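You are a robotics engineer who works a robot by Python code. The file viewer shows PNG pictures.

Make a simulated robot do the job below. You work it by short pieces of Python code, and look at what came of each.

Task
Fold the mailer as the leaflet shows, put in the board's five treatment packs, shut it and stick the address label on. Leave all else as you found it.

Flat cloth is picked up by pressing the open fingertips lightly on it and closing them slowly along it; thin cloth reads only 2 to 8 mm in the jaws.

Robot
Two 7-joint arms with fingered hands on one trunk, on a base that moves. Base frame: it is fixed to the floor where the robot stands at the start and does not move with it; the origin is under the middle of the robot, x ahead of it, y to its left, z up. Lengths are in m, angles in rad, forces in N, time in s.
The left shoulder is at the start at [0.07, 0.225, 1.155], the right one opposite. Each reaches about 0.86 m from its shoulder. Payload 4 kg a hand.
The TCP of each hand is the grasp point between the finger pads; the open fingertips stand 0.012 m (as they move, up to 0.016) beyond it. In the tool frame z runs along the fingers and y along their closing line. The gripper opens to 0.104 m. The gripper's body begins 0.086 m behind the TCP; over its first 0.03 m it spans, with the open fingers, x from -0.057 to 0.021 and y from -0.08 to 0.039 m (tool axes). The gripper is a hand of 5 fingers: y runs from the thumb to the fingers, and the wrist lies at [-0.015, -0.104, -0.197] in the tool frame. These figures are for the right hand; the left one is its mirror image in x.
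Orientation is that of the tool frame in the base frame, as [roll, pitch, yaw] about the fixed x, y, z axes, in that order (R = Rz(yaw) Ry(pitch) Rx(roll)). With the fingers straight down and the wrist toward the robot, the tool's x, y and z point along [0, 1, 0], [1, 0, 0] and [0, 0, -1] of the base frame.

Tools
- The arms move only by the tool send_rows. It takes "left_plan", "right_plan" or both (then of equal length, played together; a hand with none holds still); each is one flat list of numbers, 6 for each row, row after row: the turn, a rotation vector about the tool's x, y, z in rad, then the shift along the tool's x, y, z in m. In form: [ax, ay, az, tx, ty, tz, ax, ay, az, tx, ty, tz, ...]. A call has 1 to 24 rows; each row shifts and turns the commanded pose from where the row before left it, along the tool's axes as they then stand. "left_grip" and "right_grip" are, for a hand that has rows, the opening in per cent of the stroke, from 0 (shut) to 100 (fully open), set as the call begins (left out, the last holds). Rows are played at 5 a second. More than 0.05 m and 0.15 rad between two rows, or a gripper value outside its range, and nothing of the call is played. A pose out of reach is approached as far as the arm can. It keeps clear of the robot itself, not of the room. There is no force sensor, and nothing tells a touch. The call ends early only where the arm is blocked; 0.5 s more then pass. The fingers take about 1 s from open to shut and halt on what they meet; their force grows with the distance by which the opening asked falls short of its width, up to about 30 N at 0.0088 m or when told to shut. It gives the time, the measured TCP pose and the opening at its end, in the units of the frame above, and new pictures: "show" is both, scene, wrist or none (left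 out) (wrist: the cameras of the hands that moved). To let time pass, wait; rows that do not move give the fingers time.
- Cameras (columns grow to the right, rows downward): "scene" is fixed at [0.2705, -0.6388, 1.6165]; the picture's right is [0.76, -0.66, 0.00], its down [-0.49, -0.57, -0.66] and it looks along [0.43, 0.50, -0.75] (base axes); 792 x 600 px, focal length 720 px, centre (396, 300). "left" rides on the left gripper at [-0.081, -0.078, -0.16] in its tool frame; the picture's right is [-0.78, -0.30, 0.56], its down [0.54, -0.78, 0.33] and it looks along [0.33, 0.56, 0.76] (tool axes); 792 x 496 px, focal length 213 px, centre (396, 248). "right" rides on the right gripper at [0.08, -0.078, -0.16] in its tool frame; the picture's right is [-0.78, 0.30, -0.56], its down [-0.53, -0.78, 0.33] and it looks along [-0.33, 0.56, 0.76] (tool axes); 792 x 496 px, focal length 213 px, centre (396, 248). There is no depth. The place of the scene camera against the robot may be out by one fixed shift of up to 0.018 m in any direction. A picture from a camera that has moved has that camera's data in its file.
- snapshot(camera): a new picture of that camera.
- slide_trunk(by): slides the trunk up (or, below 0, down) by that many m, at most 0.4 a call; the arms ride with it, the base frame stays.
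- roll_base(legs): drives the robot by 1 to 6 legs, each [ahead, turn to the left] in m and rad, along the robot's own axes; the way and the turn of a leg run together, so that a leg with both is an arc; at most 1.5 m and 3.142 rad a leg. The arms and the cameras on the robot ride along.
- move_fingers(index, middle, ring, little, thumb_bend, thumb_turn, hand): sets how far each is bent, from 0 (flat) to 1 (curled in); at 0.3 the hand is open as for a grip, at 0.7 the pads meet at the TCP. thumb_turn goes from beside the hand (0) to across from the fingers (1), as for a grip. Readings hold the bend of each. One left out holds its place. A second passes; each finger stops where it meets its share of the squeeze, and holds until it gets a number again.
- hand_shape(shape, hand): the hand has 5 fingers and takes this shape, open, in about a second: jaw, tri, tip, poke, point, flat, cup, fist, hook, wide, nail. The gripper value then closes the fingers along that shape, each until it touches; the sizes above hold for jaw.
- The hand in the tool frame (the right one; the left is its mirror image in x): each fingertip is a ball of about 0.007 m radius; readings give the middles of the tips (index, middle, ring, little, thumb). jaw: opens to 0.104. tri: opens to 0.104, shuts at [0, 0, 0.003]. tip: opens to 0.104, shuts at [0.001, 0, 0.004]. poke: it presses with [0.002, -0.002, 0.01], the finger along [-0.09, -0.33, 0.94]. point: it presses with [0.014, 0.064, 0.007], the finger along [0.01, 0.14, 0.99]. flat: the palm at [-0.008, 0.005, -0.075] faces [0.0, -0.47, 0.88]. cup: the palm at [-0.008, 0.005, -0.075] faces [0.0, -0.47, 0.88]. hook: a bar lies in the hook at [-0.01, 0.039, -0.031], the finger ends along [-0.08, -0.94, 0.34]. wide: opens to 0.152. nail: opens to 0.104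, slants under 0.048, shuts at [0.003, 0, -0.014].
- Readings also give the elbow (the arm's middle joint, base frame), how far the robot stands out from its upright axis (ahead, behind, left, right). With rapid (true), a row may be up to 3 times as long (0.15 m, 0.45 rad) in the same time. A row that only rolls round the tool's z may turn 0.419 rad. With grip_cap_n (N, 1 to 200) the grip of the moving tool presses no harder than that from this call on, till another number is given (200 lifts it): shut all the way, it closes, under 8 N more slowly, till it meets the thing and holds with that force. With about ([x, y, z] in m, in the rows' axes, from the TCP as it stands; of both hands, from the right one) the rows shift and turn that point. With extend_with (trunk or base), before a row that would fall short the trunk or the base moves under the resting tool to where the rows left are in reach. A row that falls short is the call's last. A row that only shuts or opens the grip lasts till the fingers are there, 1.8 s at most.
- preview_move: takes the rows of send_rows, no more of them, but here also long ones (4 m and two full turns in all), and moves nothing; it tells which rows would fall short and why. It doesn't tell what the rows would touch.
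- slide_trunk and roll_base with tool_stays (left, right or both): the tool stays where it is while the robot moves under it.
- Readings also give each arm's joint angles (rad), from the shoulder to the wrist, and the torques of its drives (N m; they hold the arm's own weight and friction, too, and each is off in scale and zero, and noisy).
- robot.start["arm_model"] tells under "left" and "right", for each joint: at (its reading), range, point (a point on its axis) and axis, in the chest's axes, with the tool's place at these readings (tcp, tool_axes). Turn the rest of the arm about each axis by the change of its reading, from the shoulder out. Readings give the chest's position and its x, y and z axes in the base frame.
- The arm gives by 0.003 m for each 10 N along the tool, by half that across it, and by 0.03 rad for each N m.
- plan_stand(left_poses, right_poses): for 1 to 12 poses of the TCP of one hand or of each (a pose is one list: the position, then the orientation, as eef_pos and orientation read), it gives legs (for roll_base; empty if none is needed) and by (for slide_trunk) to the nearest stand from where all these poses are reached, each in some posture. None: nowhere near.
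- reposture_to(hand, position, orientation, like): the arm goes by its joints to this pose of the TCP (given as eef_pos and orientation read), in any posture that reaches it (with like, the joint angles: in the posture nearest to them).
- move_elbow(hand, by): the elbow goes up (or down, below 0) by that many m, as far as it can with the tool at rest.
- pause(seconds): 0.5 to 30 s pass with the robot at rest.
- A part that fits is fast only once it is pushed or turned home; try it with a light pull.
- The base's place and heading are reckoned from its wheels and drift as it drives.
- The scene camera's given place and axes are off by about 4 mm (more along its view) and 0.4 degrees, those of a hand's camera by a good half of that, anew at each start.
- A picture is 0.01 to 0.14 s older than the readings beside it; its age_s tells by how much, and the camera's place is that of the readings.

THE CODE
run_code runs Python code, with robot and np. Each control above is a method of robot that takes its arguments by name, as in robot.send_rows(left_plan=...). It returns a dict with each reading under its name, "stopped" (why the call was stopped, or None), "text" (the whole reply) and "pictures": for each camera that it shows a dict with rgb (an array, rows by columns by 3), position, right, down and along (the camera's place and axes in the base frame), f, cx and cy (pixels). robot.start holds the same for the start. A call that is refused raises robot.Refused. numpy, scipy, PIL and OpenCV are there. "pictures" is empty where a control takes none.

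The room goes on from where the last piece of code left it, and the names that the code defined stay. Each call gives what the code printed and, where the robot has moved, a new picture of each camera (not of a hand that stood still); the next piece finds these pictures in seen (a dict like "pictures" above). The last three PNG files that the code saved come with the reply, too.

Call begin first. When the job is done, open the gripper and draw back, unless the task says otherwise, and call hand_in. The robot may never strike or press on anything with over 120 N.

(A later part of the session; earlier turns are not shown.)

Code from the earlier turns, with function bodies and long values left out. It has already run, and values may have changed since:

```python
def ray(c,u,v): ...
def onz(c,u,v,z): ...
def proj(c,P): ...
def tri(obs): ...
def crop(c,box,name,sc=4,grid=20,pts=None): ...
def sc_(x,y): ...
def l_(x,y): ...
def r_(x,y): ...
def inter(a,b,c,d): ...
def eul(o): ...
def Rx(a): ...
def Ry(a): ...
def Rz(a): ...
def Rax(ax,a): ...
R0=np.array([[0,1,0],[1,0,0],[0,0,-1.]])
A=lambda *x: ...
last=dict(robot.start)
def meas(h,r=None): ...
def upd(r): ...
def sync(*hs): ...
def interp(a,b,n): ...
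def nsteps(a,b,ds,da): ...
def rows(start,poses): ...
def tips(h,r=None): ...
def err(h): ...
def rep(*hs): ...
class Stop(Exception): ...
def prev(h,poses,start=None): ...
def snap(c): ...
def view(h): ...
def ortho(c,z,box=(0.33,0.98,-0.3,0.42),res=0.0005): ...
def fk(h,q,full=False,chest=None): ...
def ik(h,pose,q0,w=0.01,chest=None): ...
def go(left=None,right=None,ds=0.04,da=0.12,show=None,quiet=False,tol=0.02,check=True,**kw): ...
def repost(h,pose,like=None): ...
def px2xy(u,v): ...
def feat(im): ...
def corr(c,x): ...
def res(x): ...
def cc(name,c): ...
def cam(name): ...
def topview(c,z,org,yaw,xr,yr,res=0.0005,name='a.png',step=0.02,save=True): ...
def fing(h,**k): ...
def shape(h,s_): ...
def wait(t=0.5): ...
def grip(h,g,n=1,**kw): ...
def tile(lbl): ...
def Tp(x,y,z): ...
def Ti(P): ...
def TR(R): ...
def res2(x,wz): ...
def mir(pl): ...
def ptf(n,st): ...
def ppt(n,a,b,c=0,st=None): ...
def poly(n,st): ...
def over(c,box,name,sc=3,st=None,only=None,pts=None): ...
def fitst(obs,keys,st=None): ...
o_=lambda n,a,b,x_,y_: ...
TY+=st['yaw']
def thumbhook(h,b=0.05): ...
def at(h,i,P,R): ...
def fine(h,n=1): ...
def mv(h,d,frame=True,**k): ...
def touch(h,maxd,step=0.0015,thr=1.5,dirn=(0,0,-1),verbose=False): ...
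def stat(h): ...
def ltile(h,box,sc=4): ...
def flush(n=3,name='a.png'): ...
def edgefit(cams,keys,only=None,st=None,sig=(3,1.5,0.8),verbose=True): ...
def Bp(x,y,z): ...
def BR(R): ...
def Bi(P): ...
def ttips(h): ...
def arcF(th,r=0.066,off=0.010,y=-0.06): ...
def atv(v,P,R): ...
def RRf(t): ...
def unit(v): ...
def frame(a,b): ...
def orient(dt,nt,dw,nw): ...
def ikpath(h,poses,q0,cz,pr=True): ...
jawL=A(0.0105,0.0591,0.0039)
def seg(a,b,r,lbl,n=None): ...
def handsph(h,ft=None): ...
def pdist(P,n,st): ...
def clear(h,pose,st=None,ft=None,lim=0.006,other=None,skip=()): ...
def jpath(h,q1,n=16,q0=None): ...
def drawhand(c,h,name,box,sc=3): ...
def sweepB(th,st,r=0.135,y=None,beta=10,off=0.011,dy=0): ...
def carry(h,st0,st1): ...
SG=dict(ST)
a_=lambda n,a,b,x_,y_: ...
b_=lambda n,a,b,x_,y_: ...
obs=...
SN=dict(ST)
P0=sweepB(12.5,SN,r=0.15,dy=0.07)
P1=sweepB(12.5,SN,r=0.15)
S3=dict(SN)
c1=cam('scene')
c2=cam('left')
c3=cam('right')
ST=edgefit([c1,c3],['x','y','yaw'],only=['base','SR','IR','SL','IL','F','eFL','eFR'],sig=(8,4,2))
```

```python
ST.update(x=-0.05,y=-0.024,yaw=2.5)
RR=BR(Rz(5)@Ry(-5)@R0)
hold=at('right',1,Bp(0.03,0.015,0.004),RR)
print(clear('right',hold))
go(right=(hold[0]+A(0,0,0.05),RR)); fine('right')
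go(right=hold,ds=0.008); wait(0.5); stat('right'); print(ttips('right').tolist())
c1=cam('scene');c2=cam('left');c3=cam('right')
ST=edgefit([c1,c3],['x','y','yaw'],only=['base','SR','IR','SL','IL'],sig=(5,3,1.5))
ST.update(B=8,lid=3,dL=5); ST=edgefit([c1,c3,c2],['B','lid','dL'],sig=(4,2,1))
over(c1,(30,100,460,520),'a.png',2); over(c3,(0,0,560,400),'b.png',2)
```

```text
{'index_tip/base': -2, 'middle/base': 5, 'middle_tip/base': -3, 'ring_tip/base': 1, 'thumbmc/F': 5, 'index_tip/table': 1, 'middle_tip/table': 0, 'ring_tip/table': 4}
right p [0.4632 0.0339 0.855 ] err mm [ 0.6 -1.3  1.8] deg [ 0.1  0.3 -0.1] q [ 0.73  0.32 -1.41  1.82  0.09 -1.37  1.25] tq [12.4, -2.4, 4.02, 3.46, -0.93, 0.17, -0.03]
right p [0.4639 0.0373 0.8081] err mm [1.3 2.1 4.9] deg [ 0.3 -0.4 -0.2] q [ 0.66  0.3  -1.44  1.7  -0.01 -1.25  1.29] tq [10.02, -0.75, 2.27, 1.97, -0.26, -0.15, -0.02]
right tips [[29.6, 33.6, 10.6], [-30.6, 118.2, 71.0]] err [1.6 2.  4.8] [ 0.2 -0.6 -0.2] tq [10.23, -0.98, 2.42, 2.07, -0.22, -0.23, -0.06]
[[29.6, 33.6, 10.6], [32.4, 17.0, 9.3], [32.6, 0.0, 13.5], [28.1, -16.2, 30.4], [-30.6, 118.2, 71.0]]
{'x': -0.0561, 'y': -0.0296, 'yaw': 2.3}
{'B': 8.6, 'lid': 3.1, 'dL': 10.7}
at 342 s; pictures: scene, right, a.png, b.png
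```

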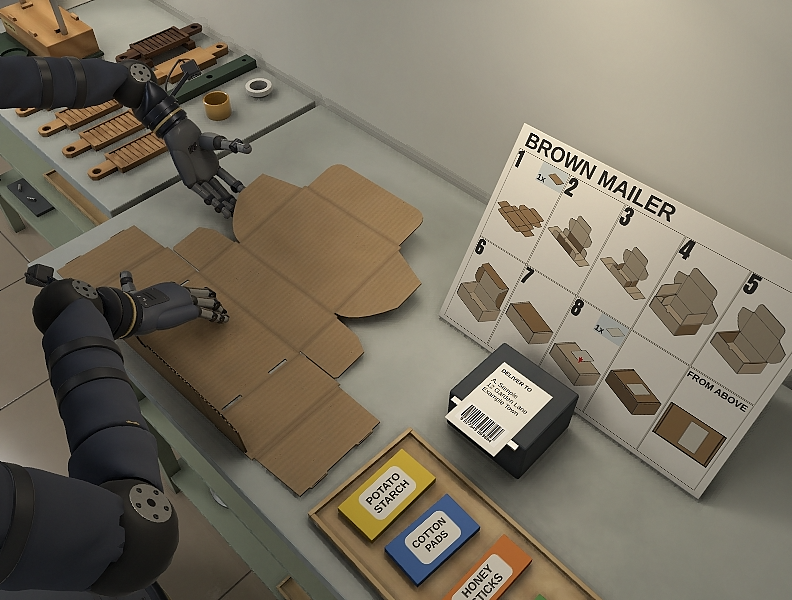

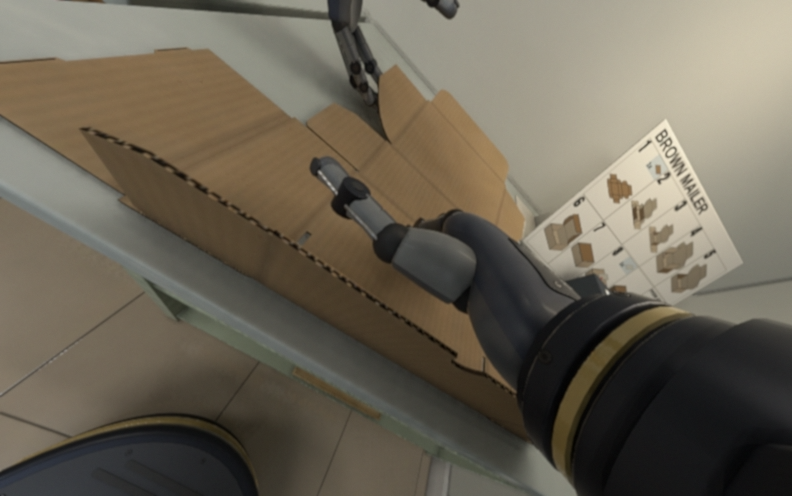

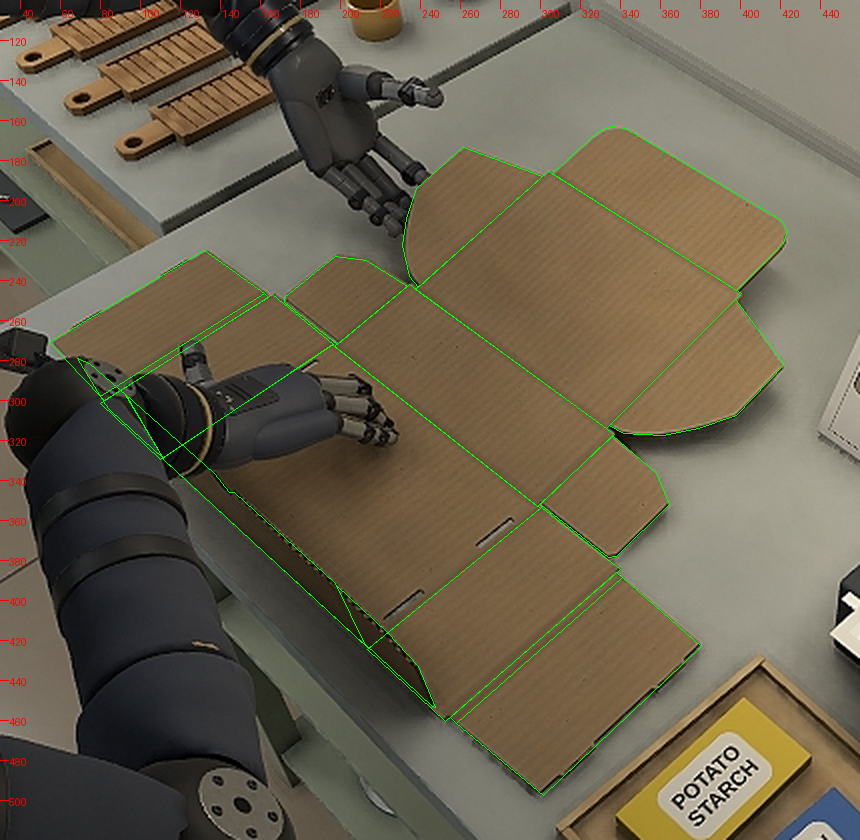

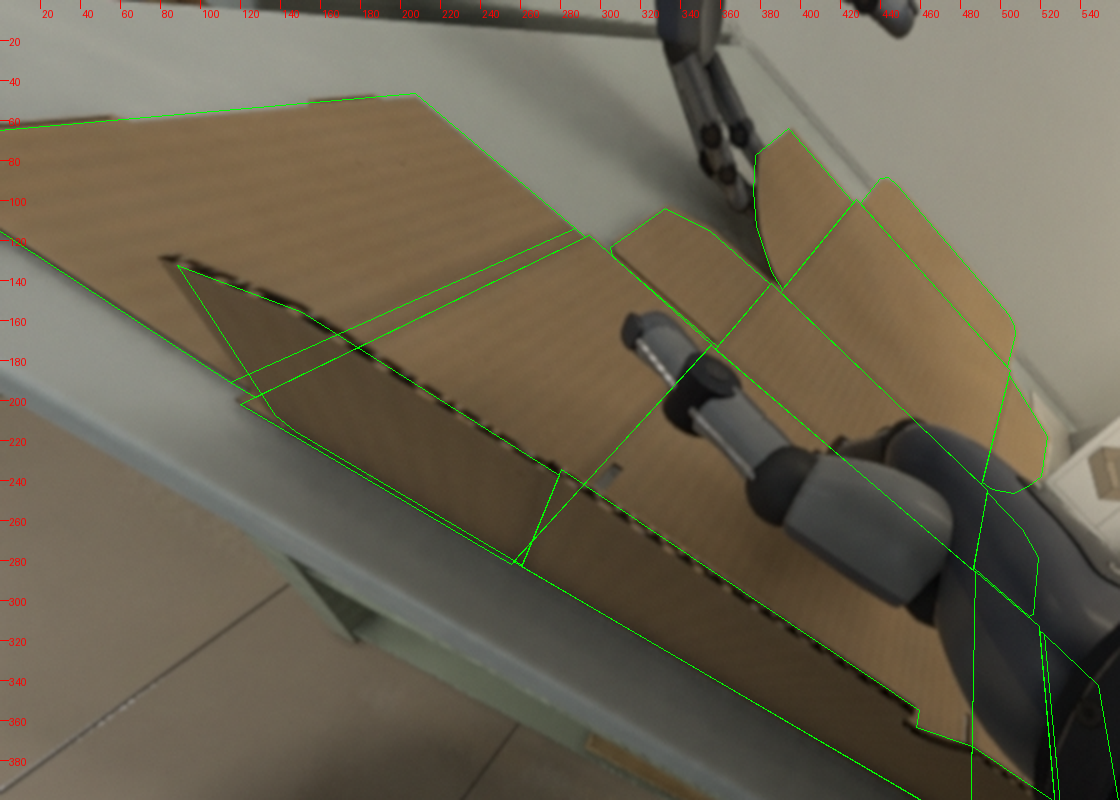

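```python
mv('right',(0,0,-0.003),quiet=True)
fing('right',thumb_bend=1.0); fing('left',thumb_turn=0.0,thumb_bend=0.3); wait(1.5); print(last['left_fingertips'],last['right_fingertips'])
def sw(t): return sweepB(t,ST,r=np.interp(t,[20,60],[0.15,0.125]),y=np.interp(t,[15,45],[0.14,0.10]),beta=10)
for t in (20,40,60,90,105,122):
    s2=dict(ST);s2.update(B=t-4,lid=10,dL=3); print(t,clear('left',sw(t),s2,lim=0.0,other=(meas('right'),)),clear('right',meas('right'),s2,lim=0.02,skip=('base',)))
go(left=[sw(t) for t in range(16,61,4)]); stat('left'); stat('right')
ST.update(B=56,lid=10,dL=3)
c1=cam('scene');c3=cam('right')
ST=edgefit([c1,c3],['B','lid'],sig=(6,3)); ST=edgefit([c1,c3],['x','y','yaw','B','lid','dL'],sig=(2,1))
over(c1,(30,50,460,520),'a.png',2)
```

```text
[[-0.0058, 0.0447, 0.0076], [0.0114, 0.0594, 0.0044], [0.0282, 0.0604, 0.0001], [0.0441, 0.0571, -0.019], [-0.1067, -0.0335, -0.0723]] [[0.0057, 0.0582, 0.0026], [-0.0106, 0.0612, 0.0033], [-0.028, 0.0587, -0.0003], [-0.0437, 0.0545, -0.0178], [0.0391, 0.042, -0.0512]]
20 {'index/dL': -9, 'index_tip/dL': -4, 'little/dL': -6, 'little_tip/dL': -7} {'thumbmc/F': 17, 'index/table': 13, 'index_tip/table': 5, 'middle/table': 13, 'middle_tip/table': 5, 'ring/table': 17, 'ring_tip/table': 8}
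40 {'index_tip/lid': -4, 'index/dL': -8, 'index_tip/dL': -7, 'little/dL': -2, 'little_tip/dL': -2} {'thumbmc/F': 17, 'index/table': 13, 'index_tip/table': 5, 'middle/table': 13, 'middle_tip/table': 5, 'ring/table': 17, 'ring_tip/table': 8}
60 {'index/lid': -1, 'index_tip/lid': -6, 'index/dL': -8, 'index_tip/dL': -5} {'thumbmc/F': 17, 'index/table': 13, 'index_tip/table': 5, 'middle/table': 13, 'middle_tip/table': 5, 'ring/table': 17, 'ring_tip/table': 8}
90 {'index/lid': -1, 'index_tip/lid': -7, 'ring_tip/lid': -2, 'little/eBL': 0, 'index/dL': -7, 'index_tip/dL': -5, 'little/dL': -3, 'little_tip/dL': -4} {'thumbmc/F': 17, 'index/table': 13, 'index_tip/table': 5, 'middle/table': 13, 'middle_tip/table': 5, 'ring/table': 17, 'ring_tip/table': 8}
105 {'index/lid': -1, 'index_tip/lid': -7, 'ring/lid': -1, 'ring_tip/lid': -3, 'little/eBL': -1, 'index/dL': -5, 'index_tip/dL': -5, 'ring/dL': -1, 'little/dL': -6, 'little_tip/dL': -6} {'thumbmc/F': 17, 'middle/B': 14, 'middle/lid': 18, 'index/table': 13, 'index_tip/table': 5, 'middle/table': 13, 'middle_tip/table': 5, 'ring/table': 17, 'ring_tip/table': 8}
122 {'index/lid': 0, 'index_tip/lid': -5, 'ring/lid': -3, 'ring_tip/lid': -5, 'little/eBL': -1, 'index/dL': -4, 'index_tip/dL': -4, 'ring/dL': -3, 'little/dL': -8, 'little_tip/dL': -7} {'thumbmc/F': 17, 'index/B': 12, 'middle/B': -6, 'ring/B': 1, 'little/B': 10, 'little_tip/B': 17, 'palm/lid': 4, 'index/lid': 11, 'middle/lid': -2, 'ring/lid': 3, 'little/lid': 7, 'index/table': 13, 'index_tip/table': 5, 'middle/table': 13, 'middle_tip/table': 5, 'ring/table': 17, 'ring_tip/table': 8}
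left p [0.5812 0.1562 0.9415] err mm [0.8 4.5 2.8] deg [ 0.2 -0.8  0.5] q [ 0.46  0.52 -0.56  0.98  2.46 -1.04  0.25] tq [10.51, 3.57, 0.48, 4.98, -0.24, -1.19, -0.25]
left tips [[149.5, 110.8, 126.9], [162.6, 234.9, 214.9]] err [1.2 4.4 2.8] [ 0.2 -0.8  0.5] tq [10.51, 3.57, 0.48, 4.98, -0.24, -1.19, -0.25]
right tips [[35.6, 38.0, 8.8], [11.0, 68.2, 60.9]] err [1.5 0.9 5.2] [ 0.4 -1.3 -0.1] tq [9.12, -2.09, 1.18, 2.1, 0.35, 0.1, -0.13]
{'B': 75.3, 'lid': -8.6}
{'x': -0.0539, 'y': -0.0325, 'yaw': -2.1, 'B': 60.8, 'lid': 10.5, 'dL': 13.5}
at 352 s; pictures: scene, right, left, a.png
```

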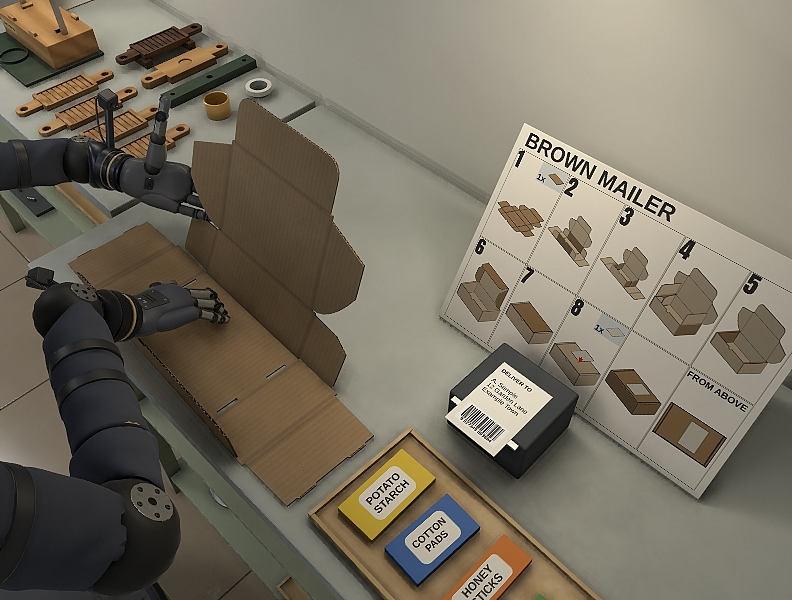

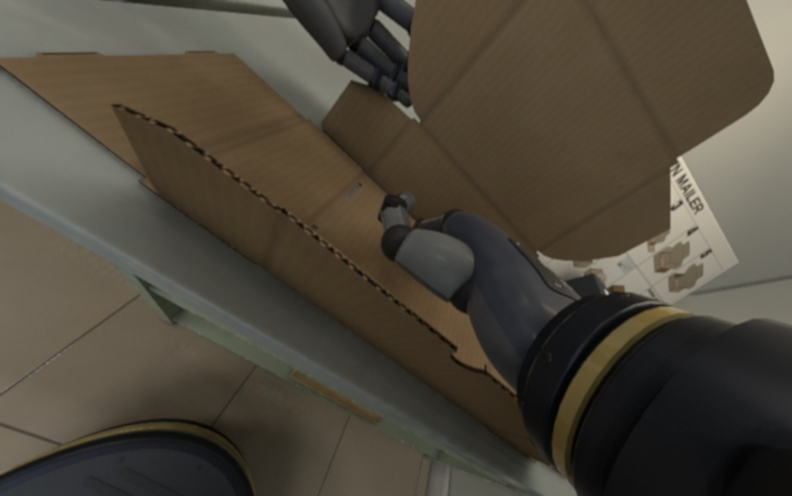

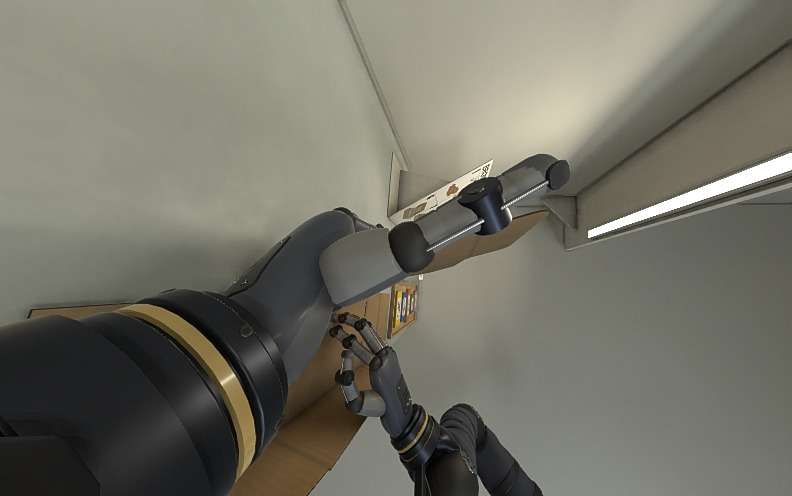

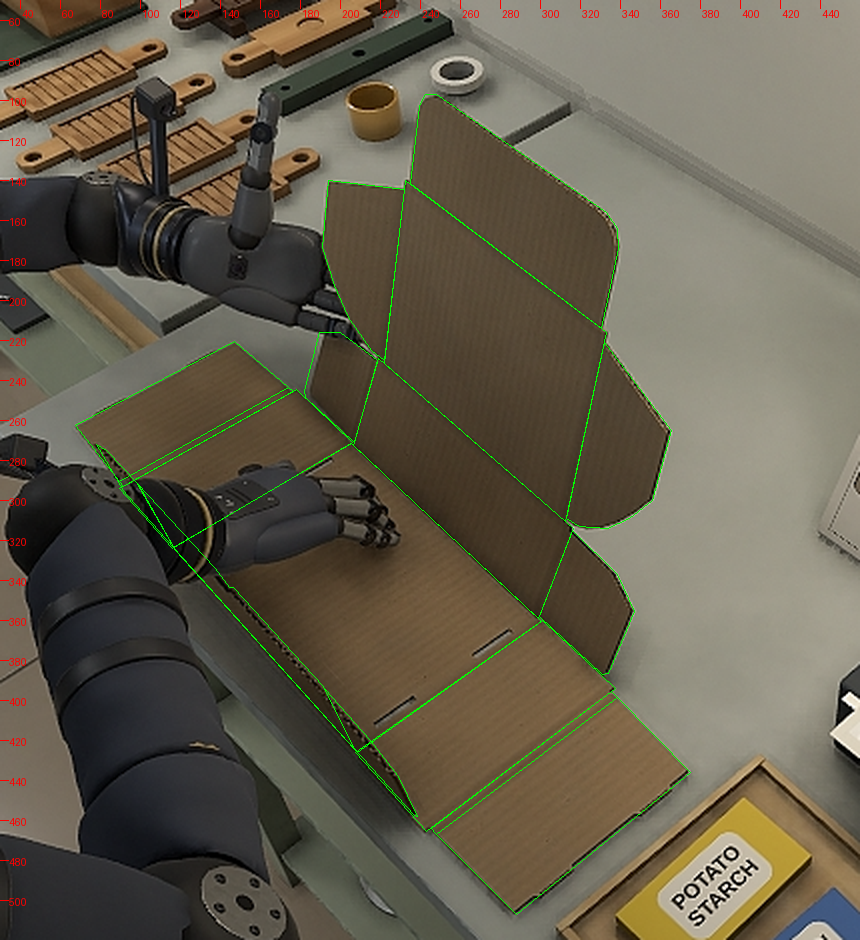

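```python
def sw(t,y=0.098): return sweepB(t,ST,r=0.125,y=y,beta=12)
go(left=[sw(t,0.11) for t in range(56,23,-4)],quiet=True)
mv('right',(0,0,0.02),quiet=True)
c1=cam('scene');c3=cam('right'); ST.update(B=32,lid=0,dL=0)
ST=edgefit([c1,c3],['B','lid'],sig=(6,3)); ST=edgefit([c1,c3],['x','y','yaw','B','lid','dL'],sig=(2,1))
over(c1,(30,50,460,520),'a.png',2)
RR=BR(Rz(5)@Ry(-5)@R0)
hold=at('right',1,Bp(0.006,0.035,0.001),RR)
s2=dict(ST);s2.update(B=118,lid=10,dL=13);print(clear('right',hold,s2,lim=0.012),clear('left',sw(118),s2,lim=0.0,other=(hold,)))
```

```text
{'B': 40.8, 'lid': -1.0}
{'x': -0.0564, 'y': -0.0326, 'yaw': -3.2, 'B': 61.3, 'lid': -29.1, 'dL': -29.3}
{'index/base': 4, 'index_tip/base': -4, 'middle/base': 2, 'middle_tip/base': -6, 'ring/base': 7, 'ring_tip/base': -1, 'palm/F': 10, 'thumbmc/F': -10, 'thumb/F': 3, 'index/table': 7, 'index_tip/table': -1, 'middle/table': 5, 'middle_tip/table': -3, 'ring/table': 10, 'ring_tip/table': 2} {'little_tip/lid': 0, 'little/eBL': -3, 'little/dL': 0, 'little_tip/dL': -2}
at 355 s; pictures: scene, right, left, a.png
```

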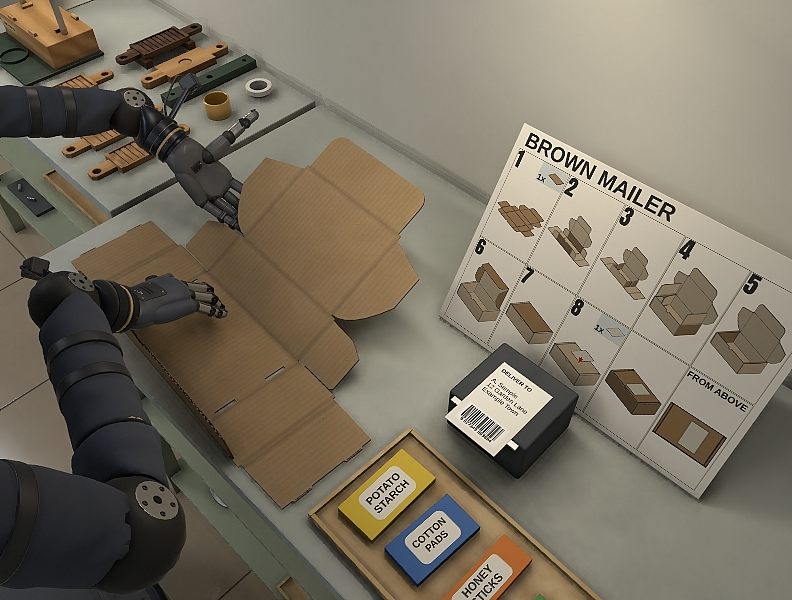

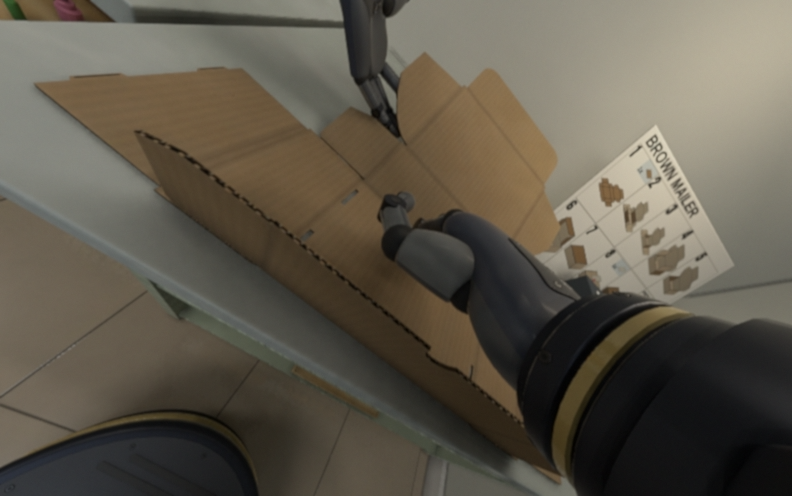

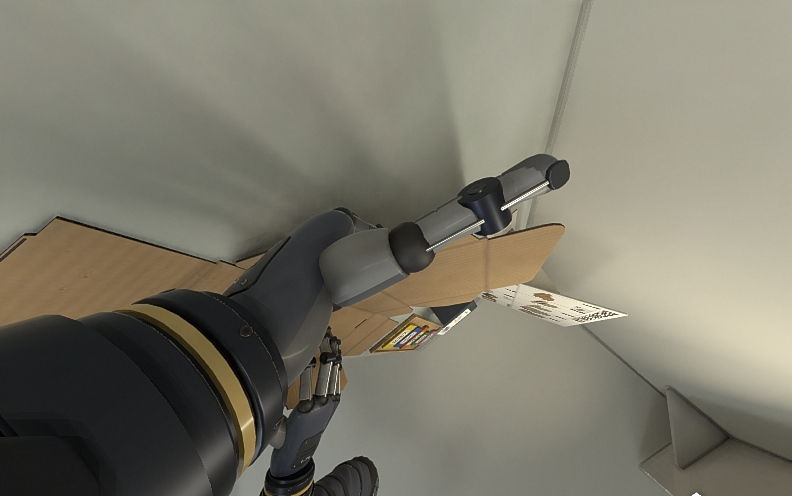

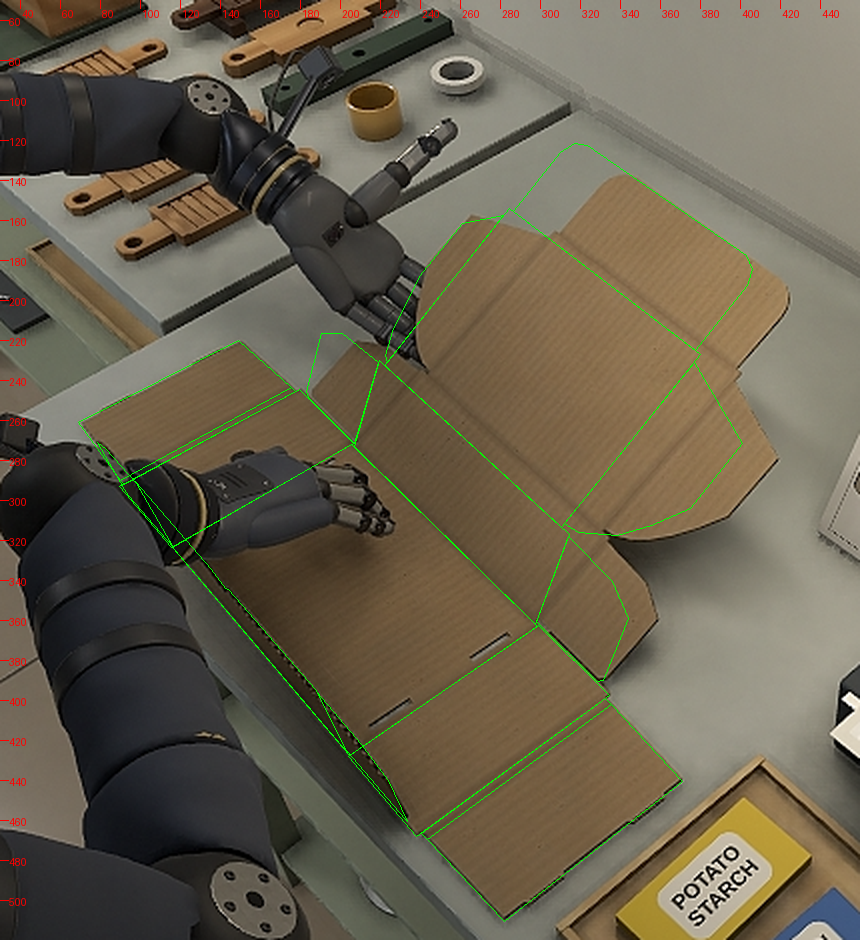

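```python
ST.update(B=27,lid=-2,dL=0)
RR=BR(Rz(5)@R0)
hold=at('right',1,Bp(0.014,0.035,0.000),RR)
s2=dict(ST);s2.update(B=118,lid=10,dL=13);print(clear('right',hold,s2,lim=0.008,skip=('base',)))
go(right=(hold[0]+A(0,0,0.025),RR),quiet=True); go(right=hold,ds=0.008,quiet=True); stat('right')
go(left=sw(24),quiet=True)
go(left=[sw(t) for t in range(28,101,4)],quiet=True); stat('left'); stat('right')
ST.update(B=100,lid=10,dL=10)
c1=cam('scene');c3=cam('right')
ST=edgefit([c1,c3],['x','y','yaw'],only=['base','SR','IR','SL','IL'],sig=(3,1.5))
over(c1,(30,50,460,520),'a.png',2)
```

```text
{'thumbmc/F': 6, 'index/table': 6, 'index_tip/table': -2, 'middle/table': 4, 'middle_tip/table': -4, 'ring_tip/table': 1}
right tips [[11.6, 52.9, 10.9], [-8.5, 83.9, 65.0]] err [0.7 1.  7.4] [ 0.3 -1.7  0.2] tq [7.71, -0.56, 0.63, 0.42, 0.48, -0.23, -0.09]
left tips [[48.4, 108.3, 142.0], [18.2, 234.6, 220.9]] err [-3.3  3.4 -1.1] [ 0.2 -1.1  0.2] tq [9.65, 5.17, 2.31, 4.36, -0.01, -0.34, -0.16]
right tips [[11.3, 52.9, 10.9], [-10.0, 83.9, 64.3]] err [0.4 1.  7.2] [ 0.3 -1.8  0.2] tq [8.43, -0.93, 1.14, 0.39, 0.48, -0.36, -0.07]
{'x': -0.0565, 'y': -0.0328, 'yaw': -2.5}
at 362 s; pictures: scene, right, left, a.png
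```

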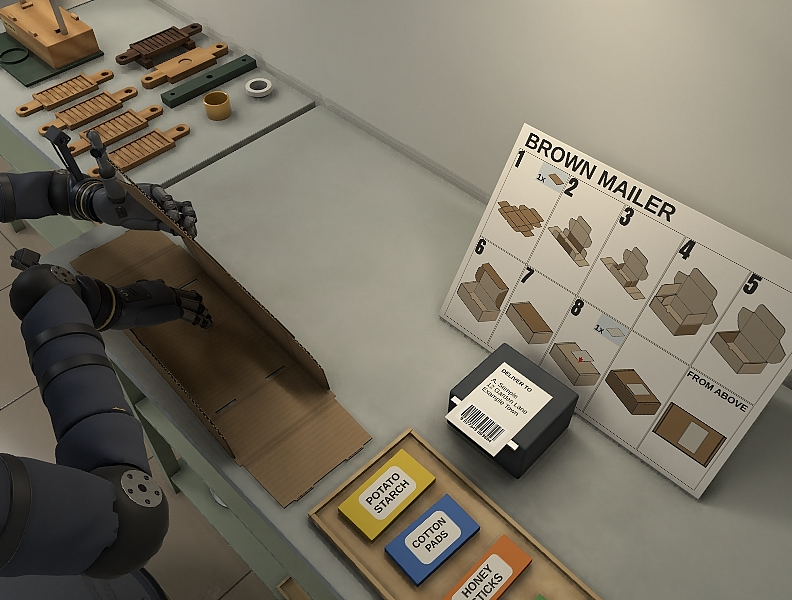

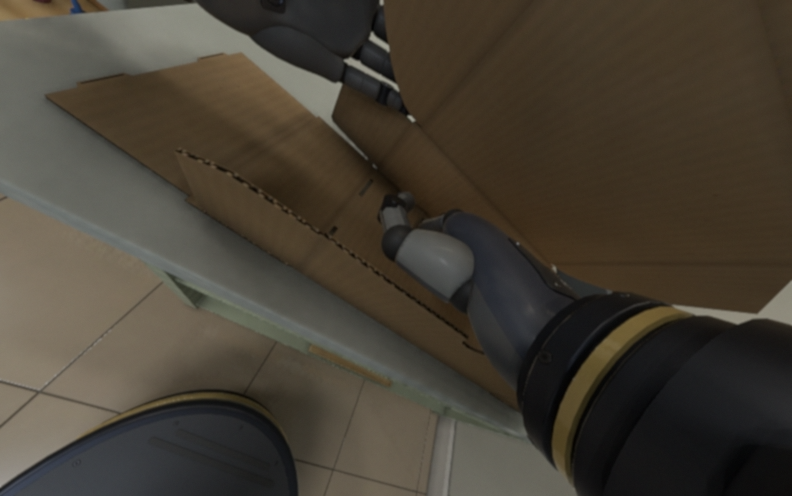

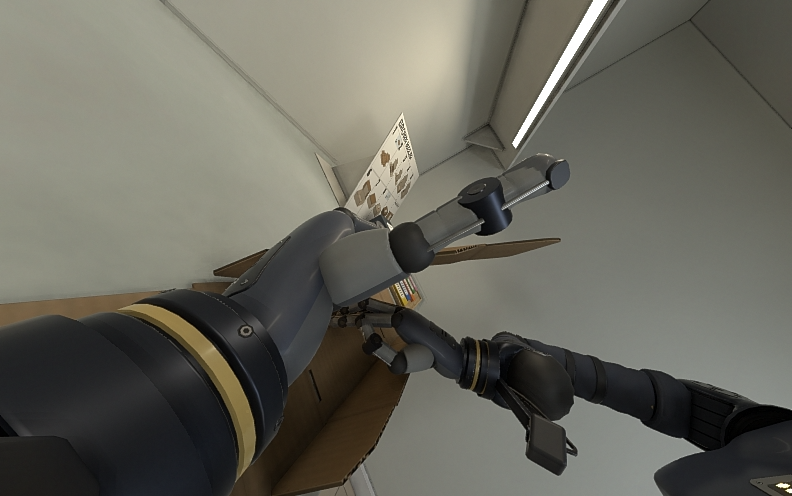

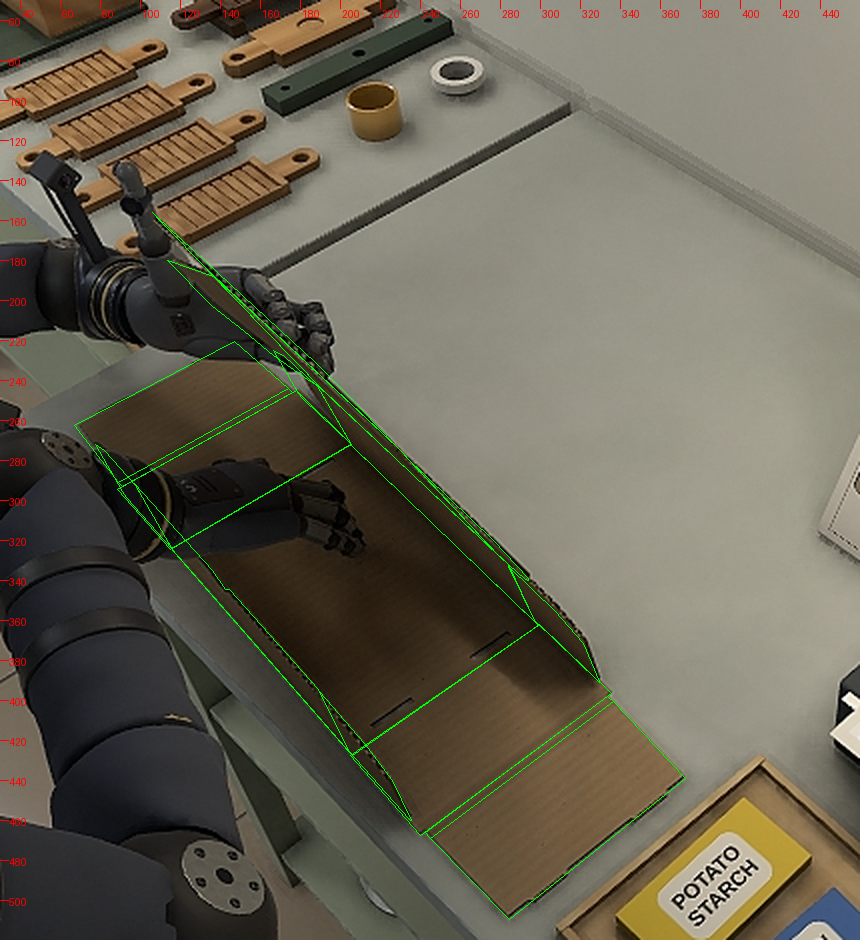

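```python
fing('left',little=0.0); wait(0.5)
def sw2(t):
    p,R=sweepB(t,ST,r=0.13,y=0.098,beta=12); tip=p+R@jawL
    ex=np.interp(t,[100,120],[0,8]); Q=Rax(Rz(TY+ST['yaw'])@A(0,-1,0),ex)@R; return atv(jawL,tip,Q)
print(clear('left',sw2(120),dict(ST,B=117,lid=10,dL=10,eBL=0),lim=0.006,other=(meas('right'),)))
go(left=[sw2(t) for t in range(103,122,3)],quiet=True); stat('left'); stat('right'); wait(1)
ST.update(B=117,lid=10,dL=10)
c1=cam('scene'); over(c1,(30,150,400,520),'a.png',2)
go(left=[sw2(t) for t in range(117,70,-4)],quiet=True); wait(1)
ST.update(B=88,lid=0,dL=0)
c1=cam('scene'); over(c1,(30,100,400,520),'b.png',2)
```

```text
{'index/lid': 1, 'index_tip/lid': -3, 'middle_tip/lid': 4, 'ring/lid': 2, 'ring_tip/lid': 0, 'little/eBL': 2, 'index/dL': 0, 'index_tip/dL': -2, 'ring/dL': 2, 'ring_tip/dL': 5, 'wrist/table': -5}
left tips [[-0.1, 107.6, 129.6], [-59.8, 234.1, 190.5]] err [-0.5  2.9  1. ] [ 0.2 -0.7  0.4] tq [9.49, 5.71, 1.98, 3.12, -0.25, 0.73, -0.08]
right tips [[12.3, 53.3, 12.0], [-8.5, 84.6, 64.7]] err [0.8 1.4 8.3] [ 0.3 -1.8  0.2] tq [8.65, -1.17, 1.23, 0.5, 0.52, -0.24, -0.11]
at 372 s; pictures: scene, left, a.png, b.png
```

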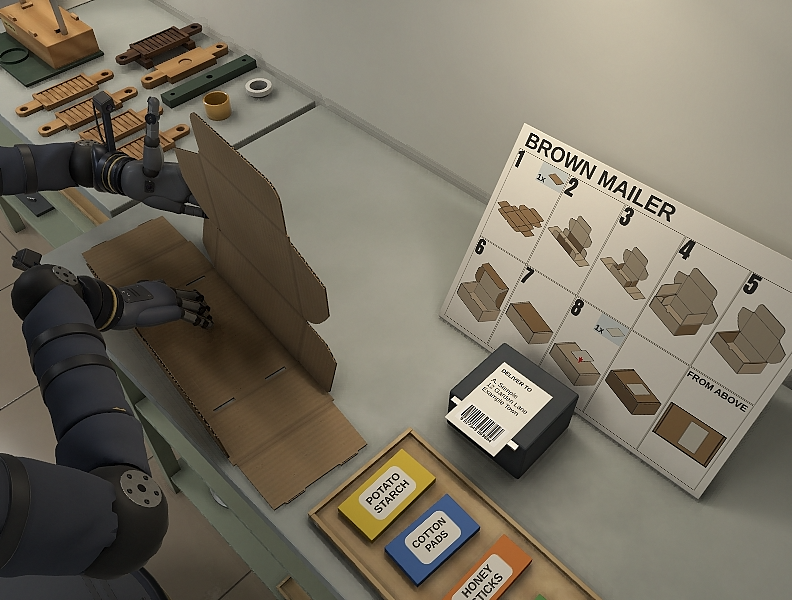

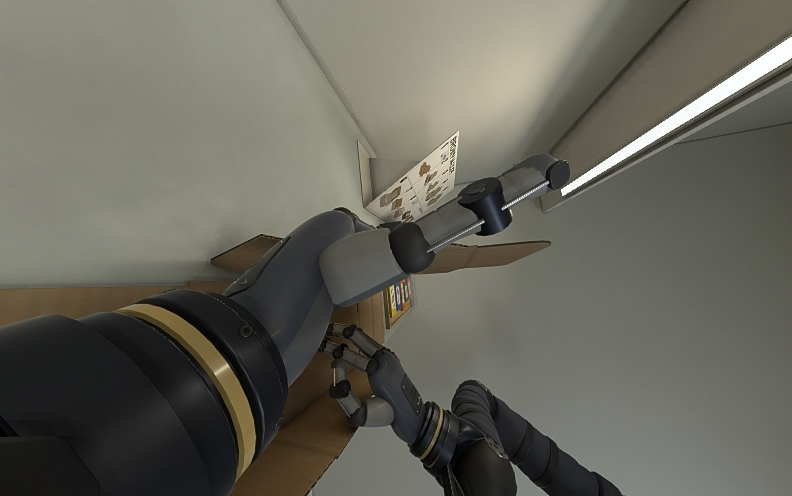

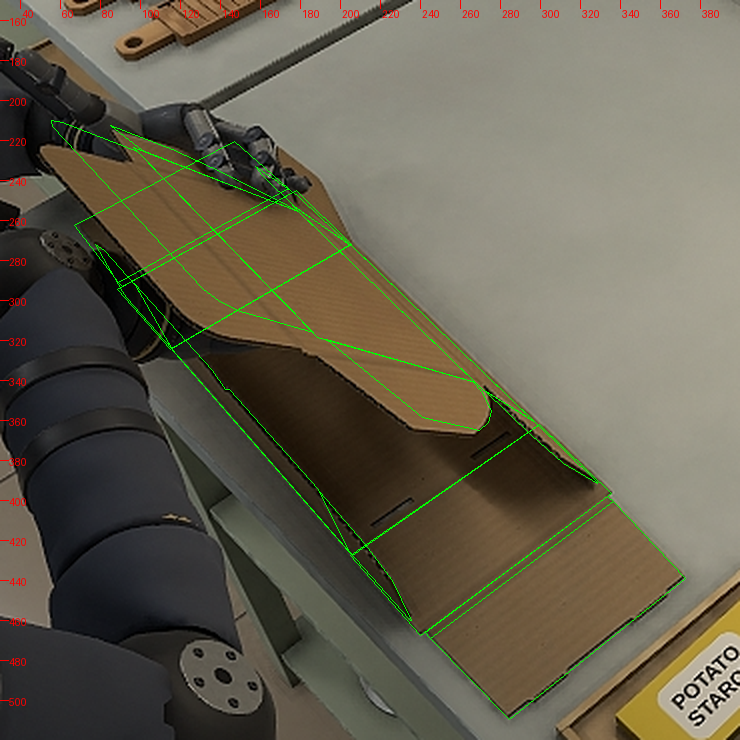

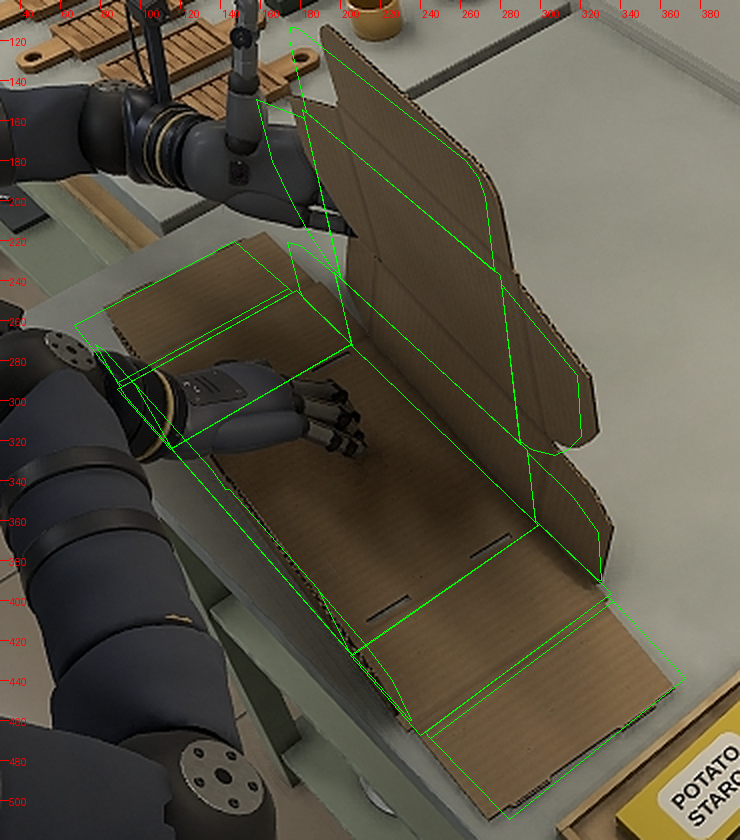

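```python
stat('left')
mv('left',(0.005,0.11,0.03),ds=0.015,quiet=True)
mv('right',(-0.01,0,0.06),quiet=True); mv('right',(-0.06,0,0.06),quiet=True)
c1=cam('scene');c2=cam('left');c3=cam('right')
ST.update(yaw=-6.5,x=-0.05,y=-0.034); ST=edgefit([c1,c3],['x','y','yaw'],only=['base','SR','IR','SL','IL'],sig=(4,2,1))
ST.update(B=86,lid=0,dL=0)
ST=edgefit([c1,c2,c3],['B','lid'],only=['B','lid','tuck','dR','eBR'],sig=(3,1.5,0.8))
over(c1,(30,90,400,520),'a.png',2.5);over(c2,(100,150,650,496),'b.png',2);over(c3,(0,0,650,496),'c.png',1.7)
```

```text
left tips [[117.7, 104.6, 147.8], [117.7, 232.3, 232.5]] err [-0.2  0.7  5.8] [ 0.1 -0.8 -0. ] tq [8.45, 6.57, 0.92, 0.9, -1.17, 1.0, -0.2]
{'x': -0.0492, 'y': -0.0314, 'yaw': -5.9}
{'B': 78.5, 'lid': 7.6}
at 376 s; pictures: scene, right, left, a.png, b.png, c.png
```

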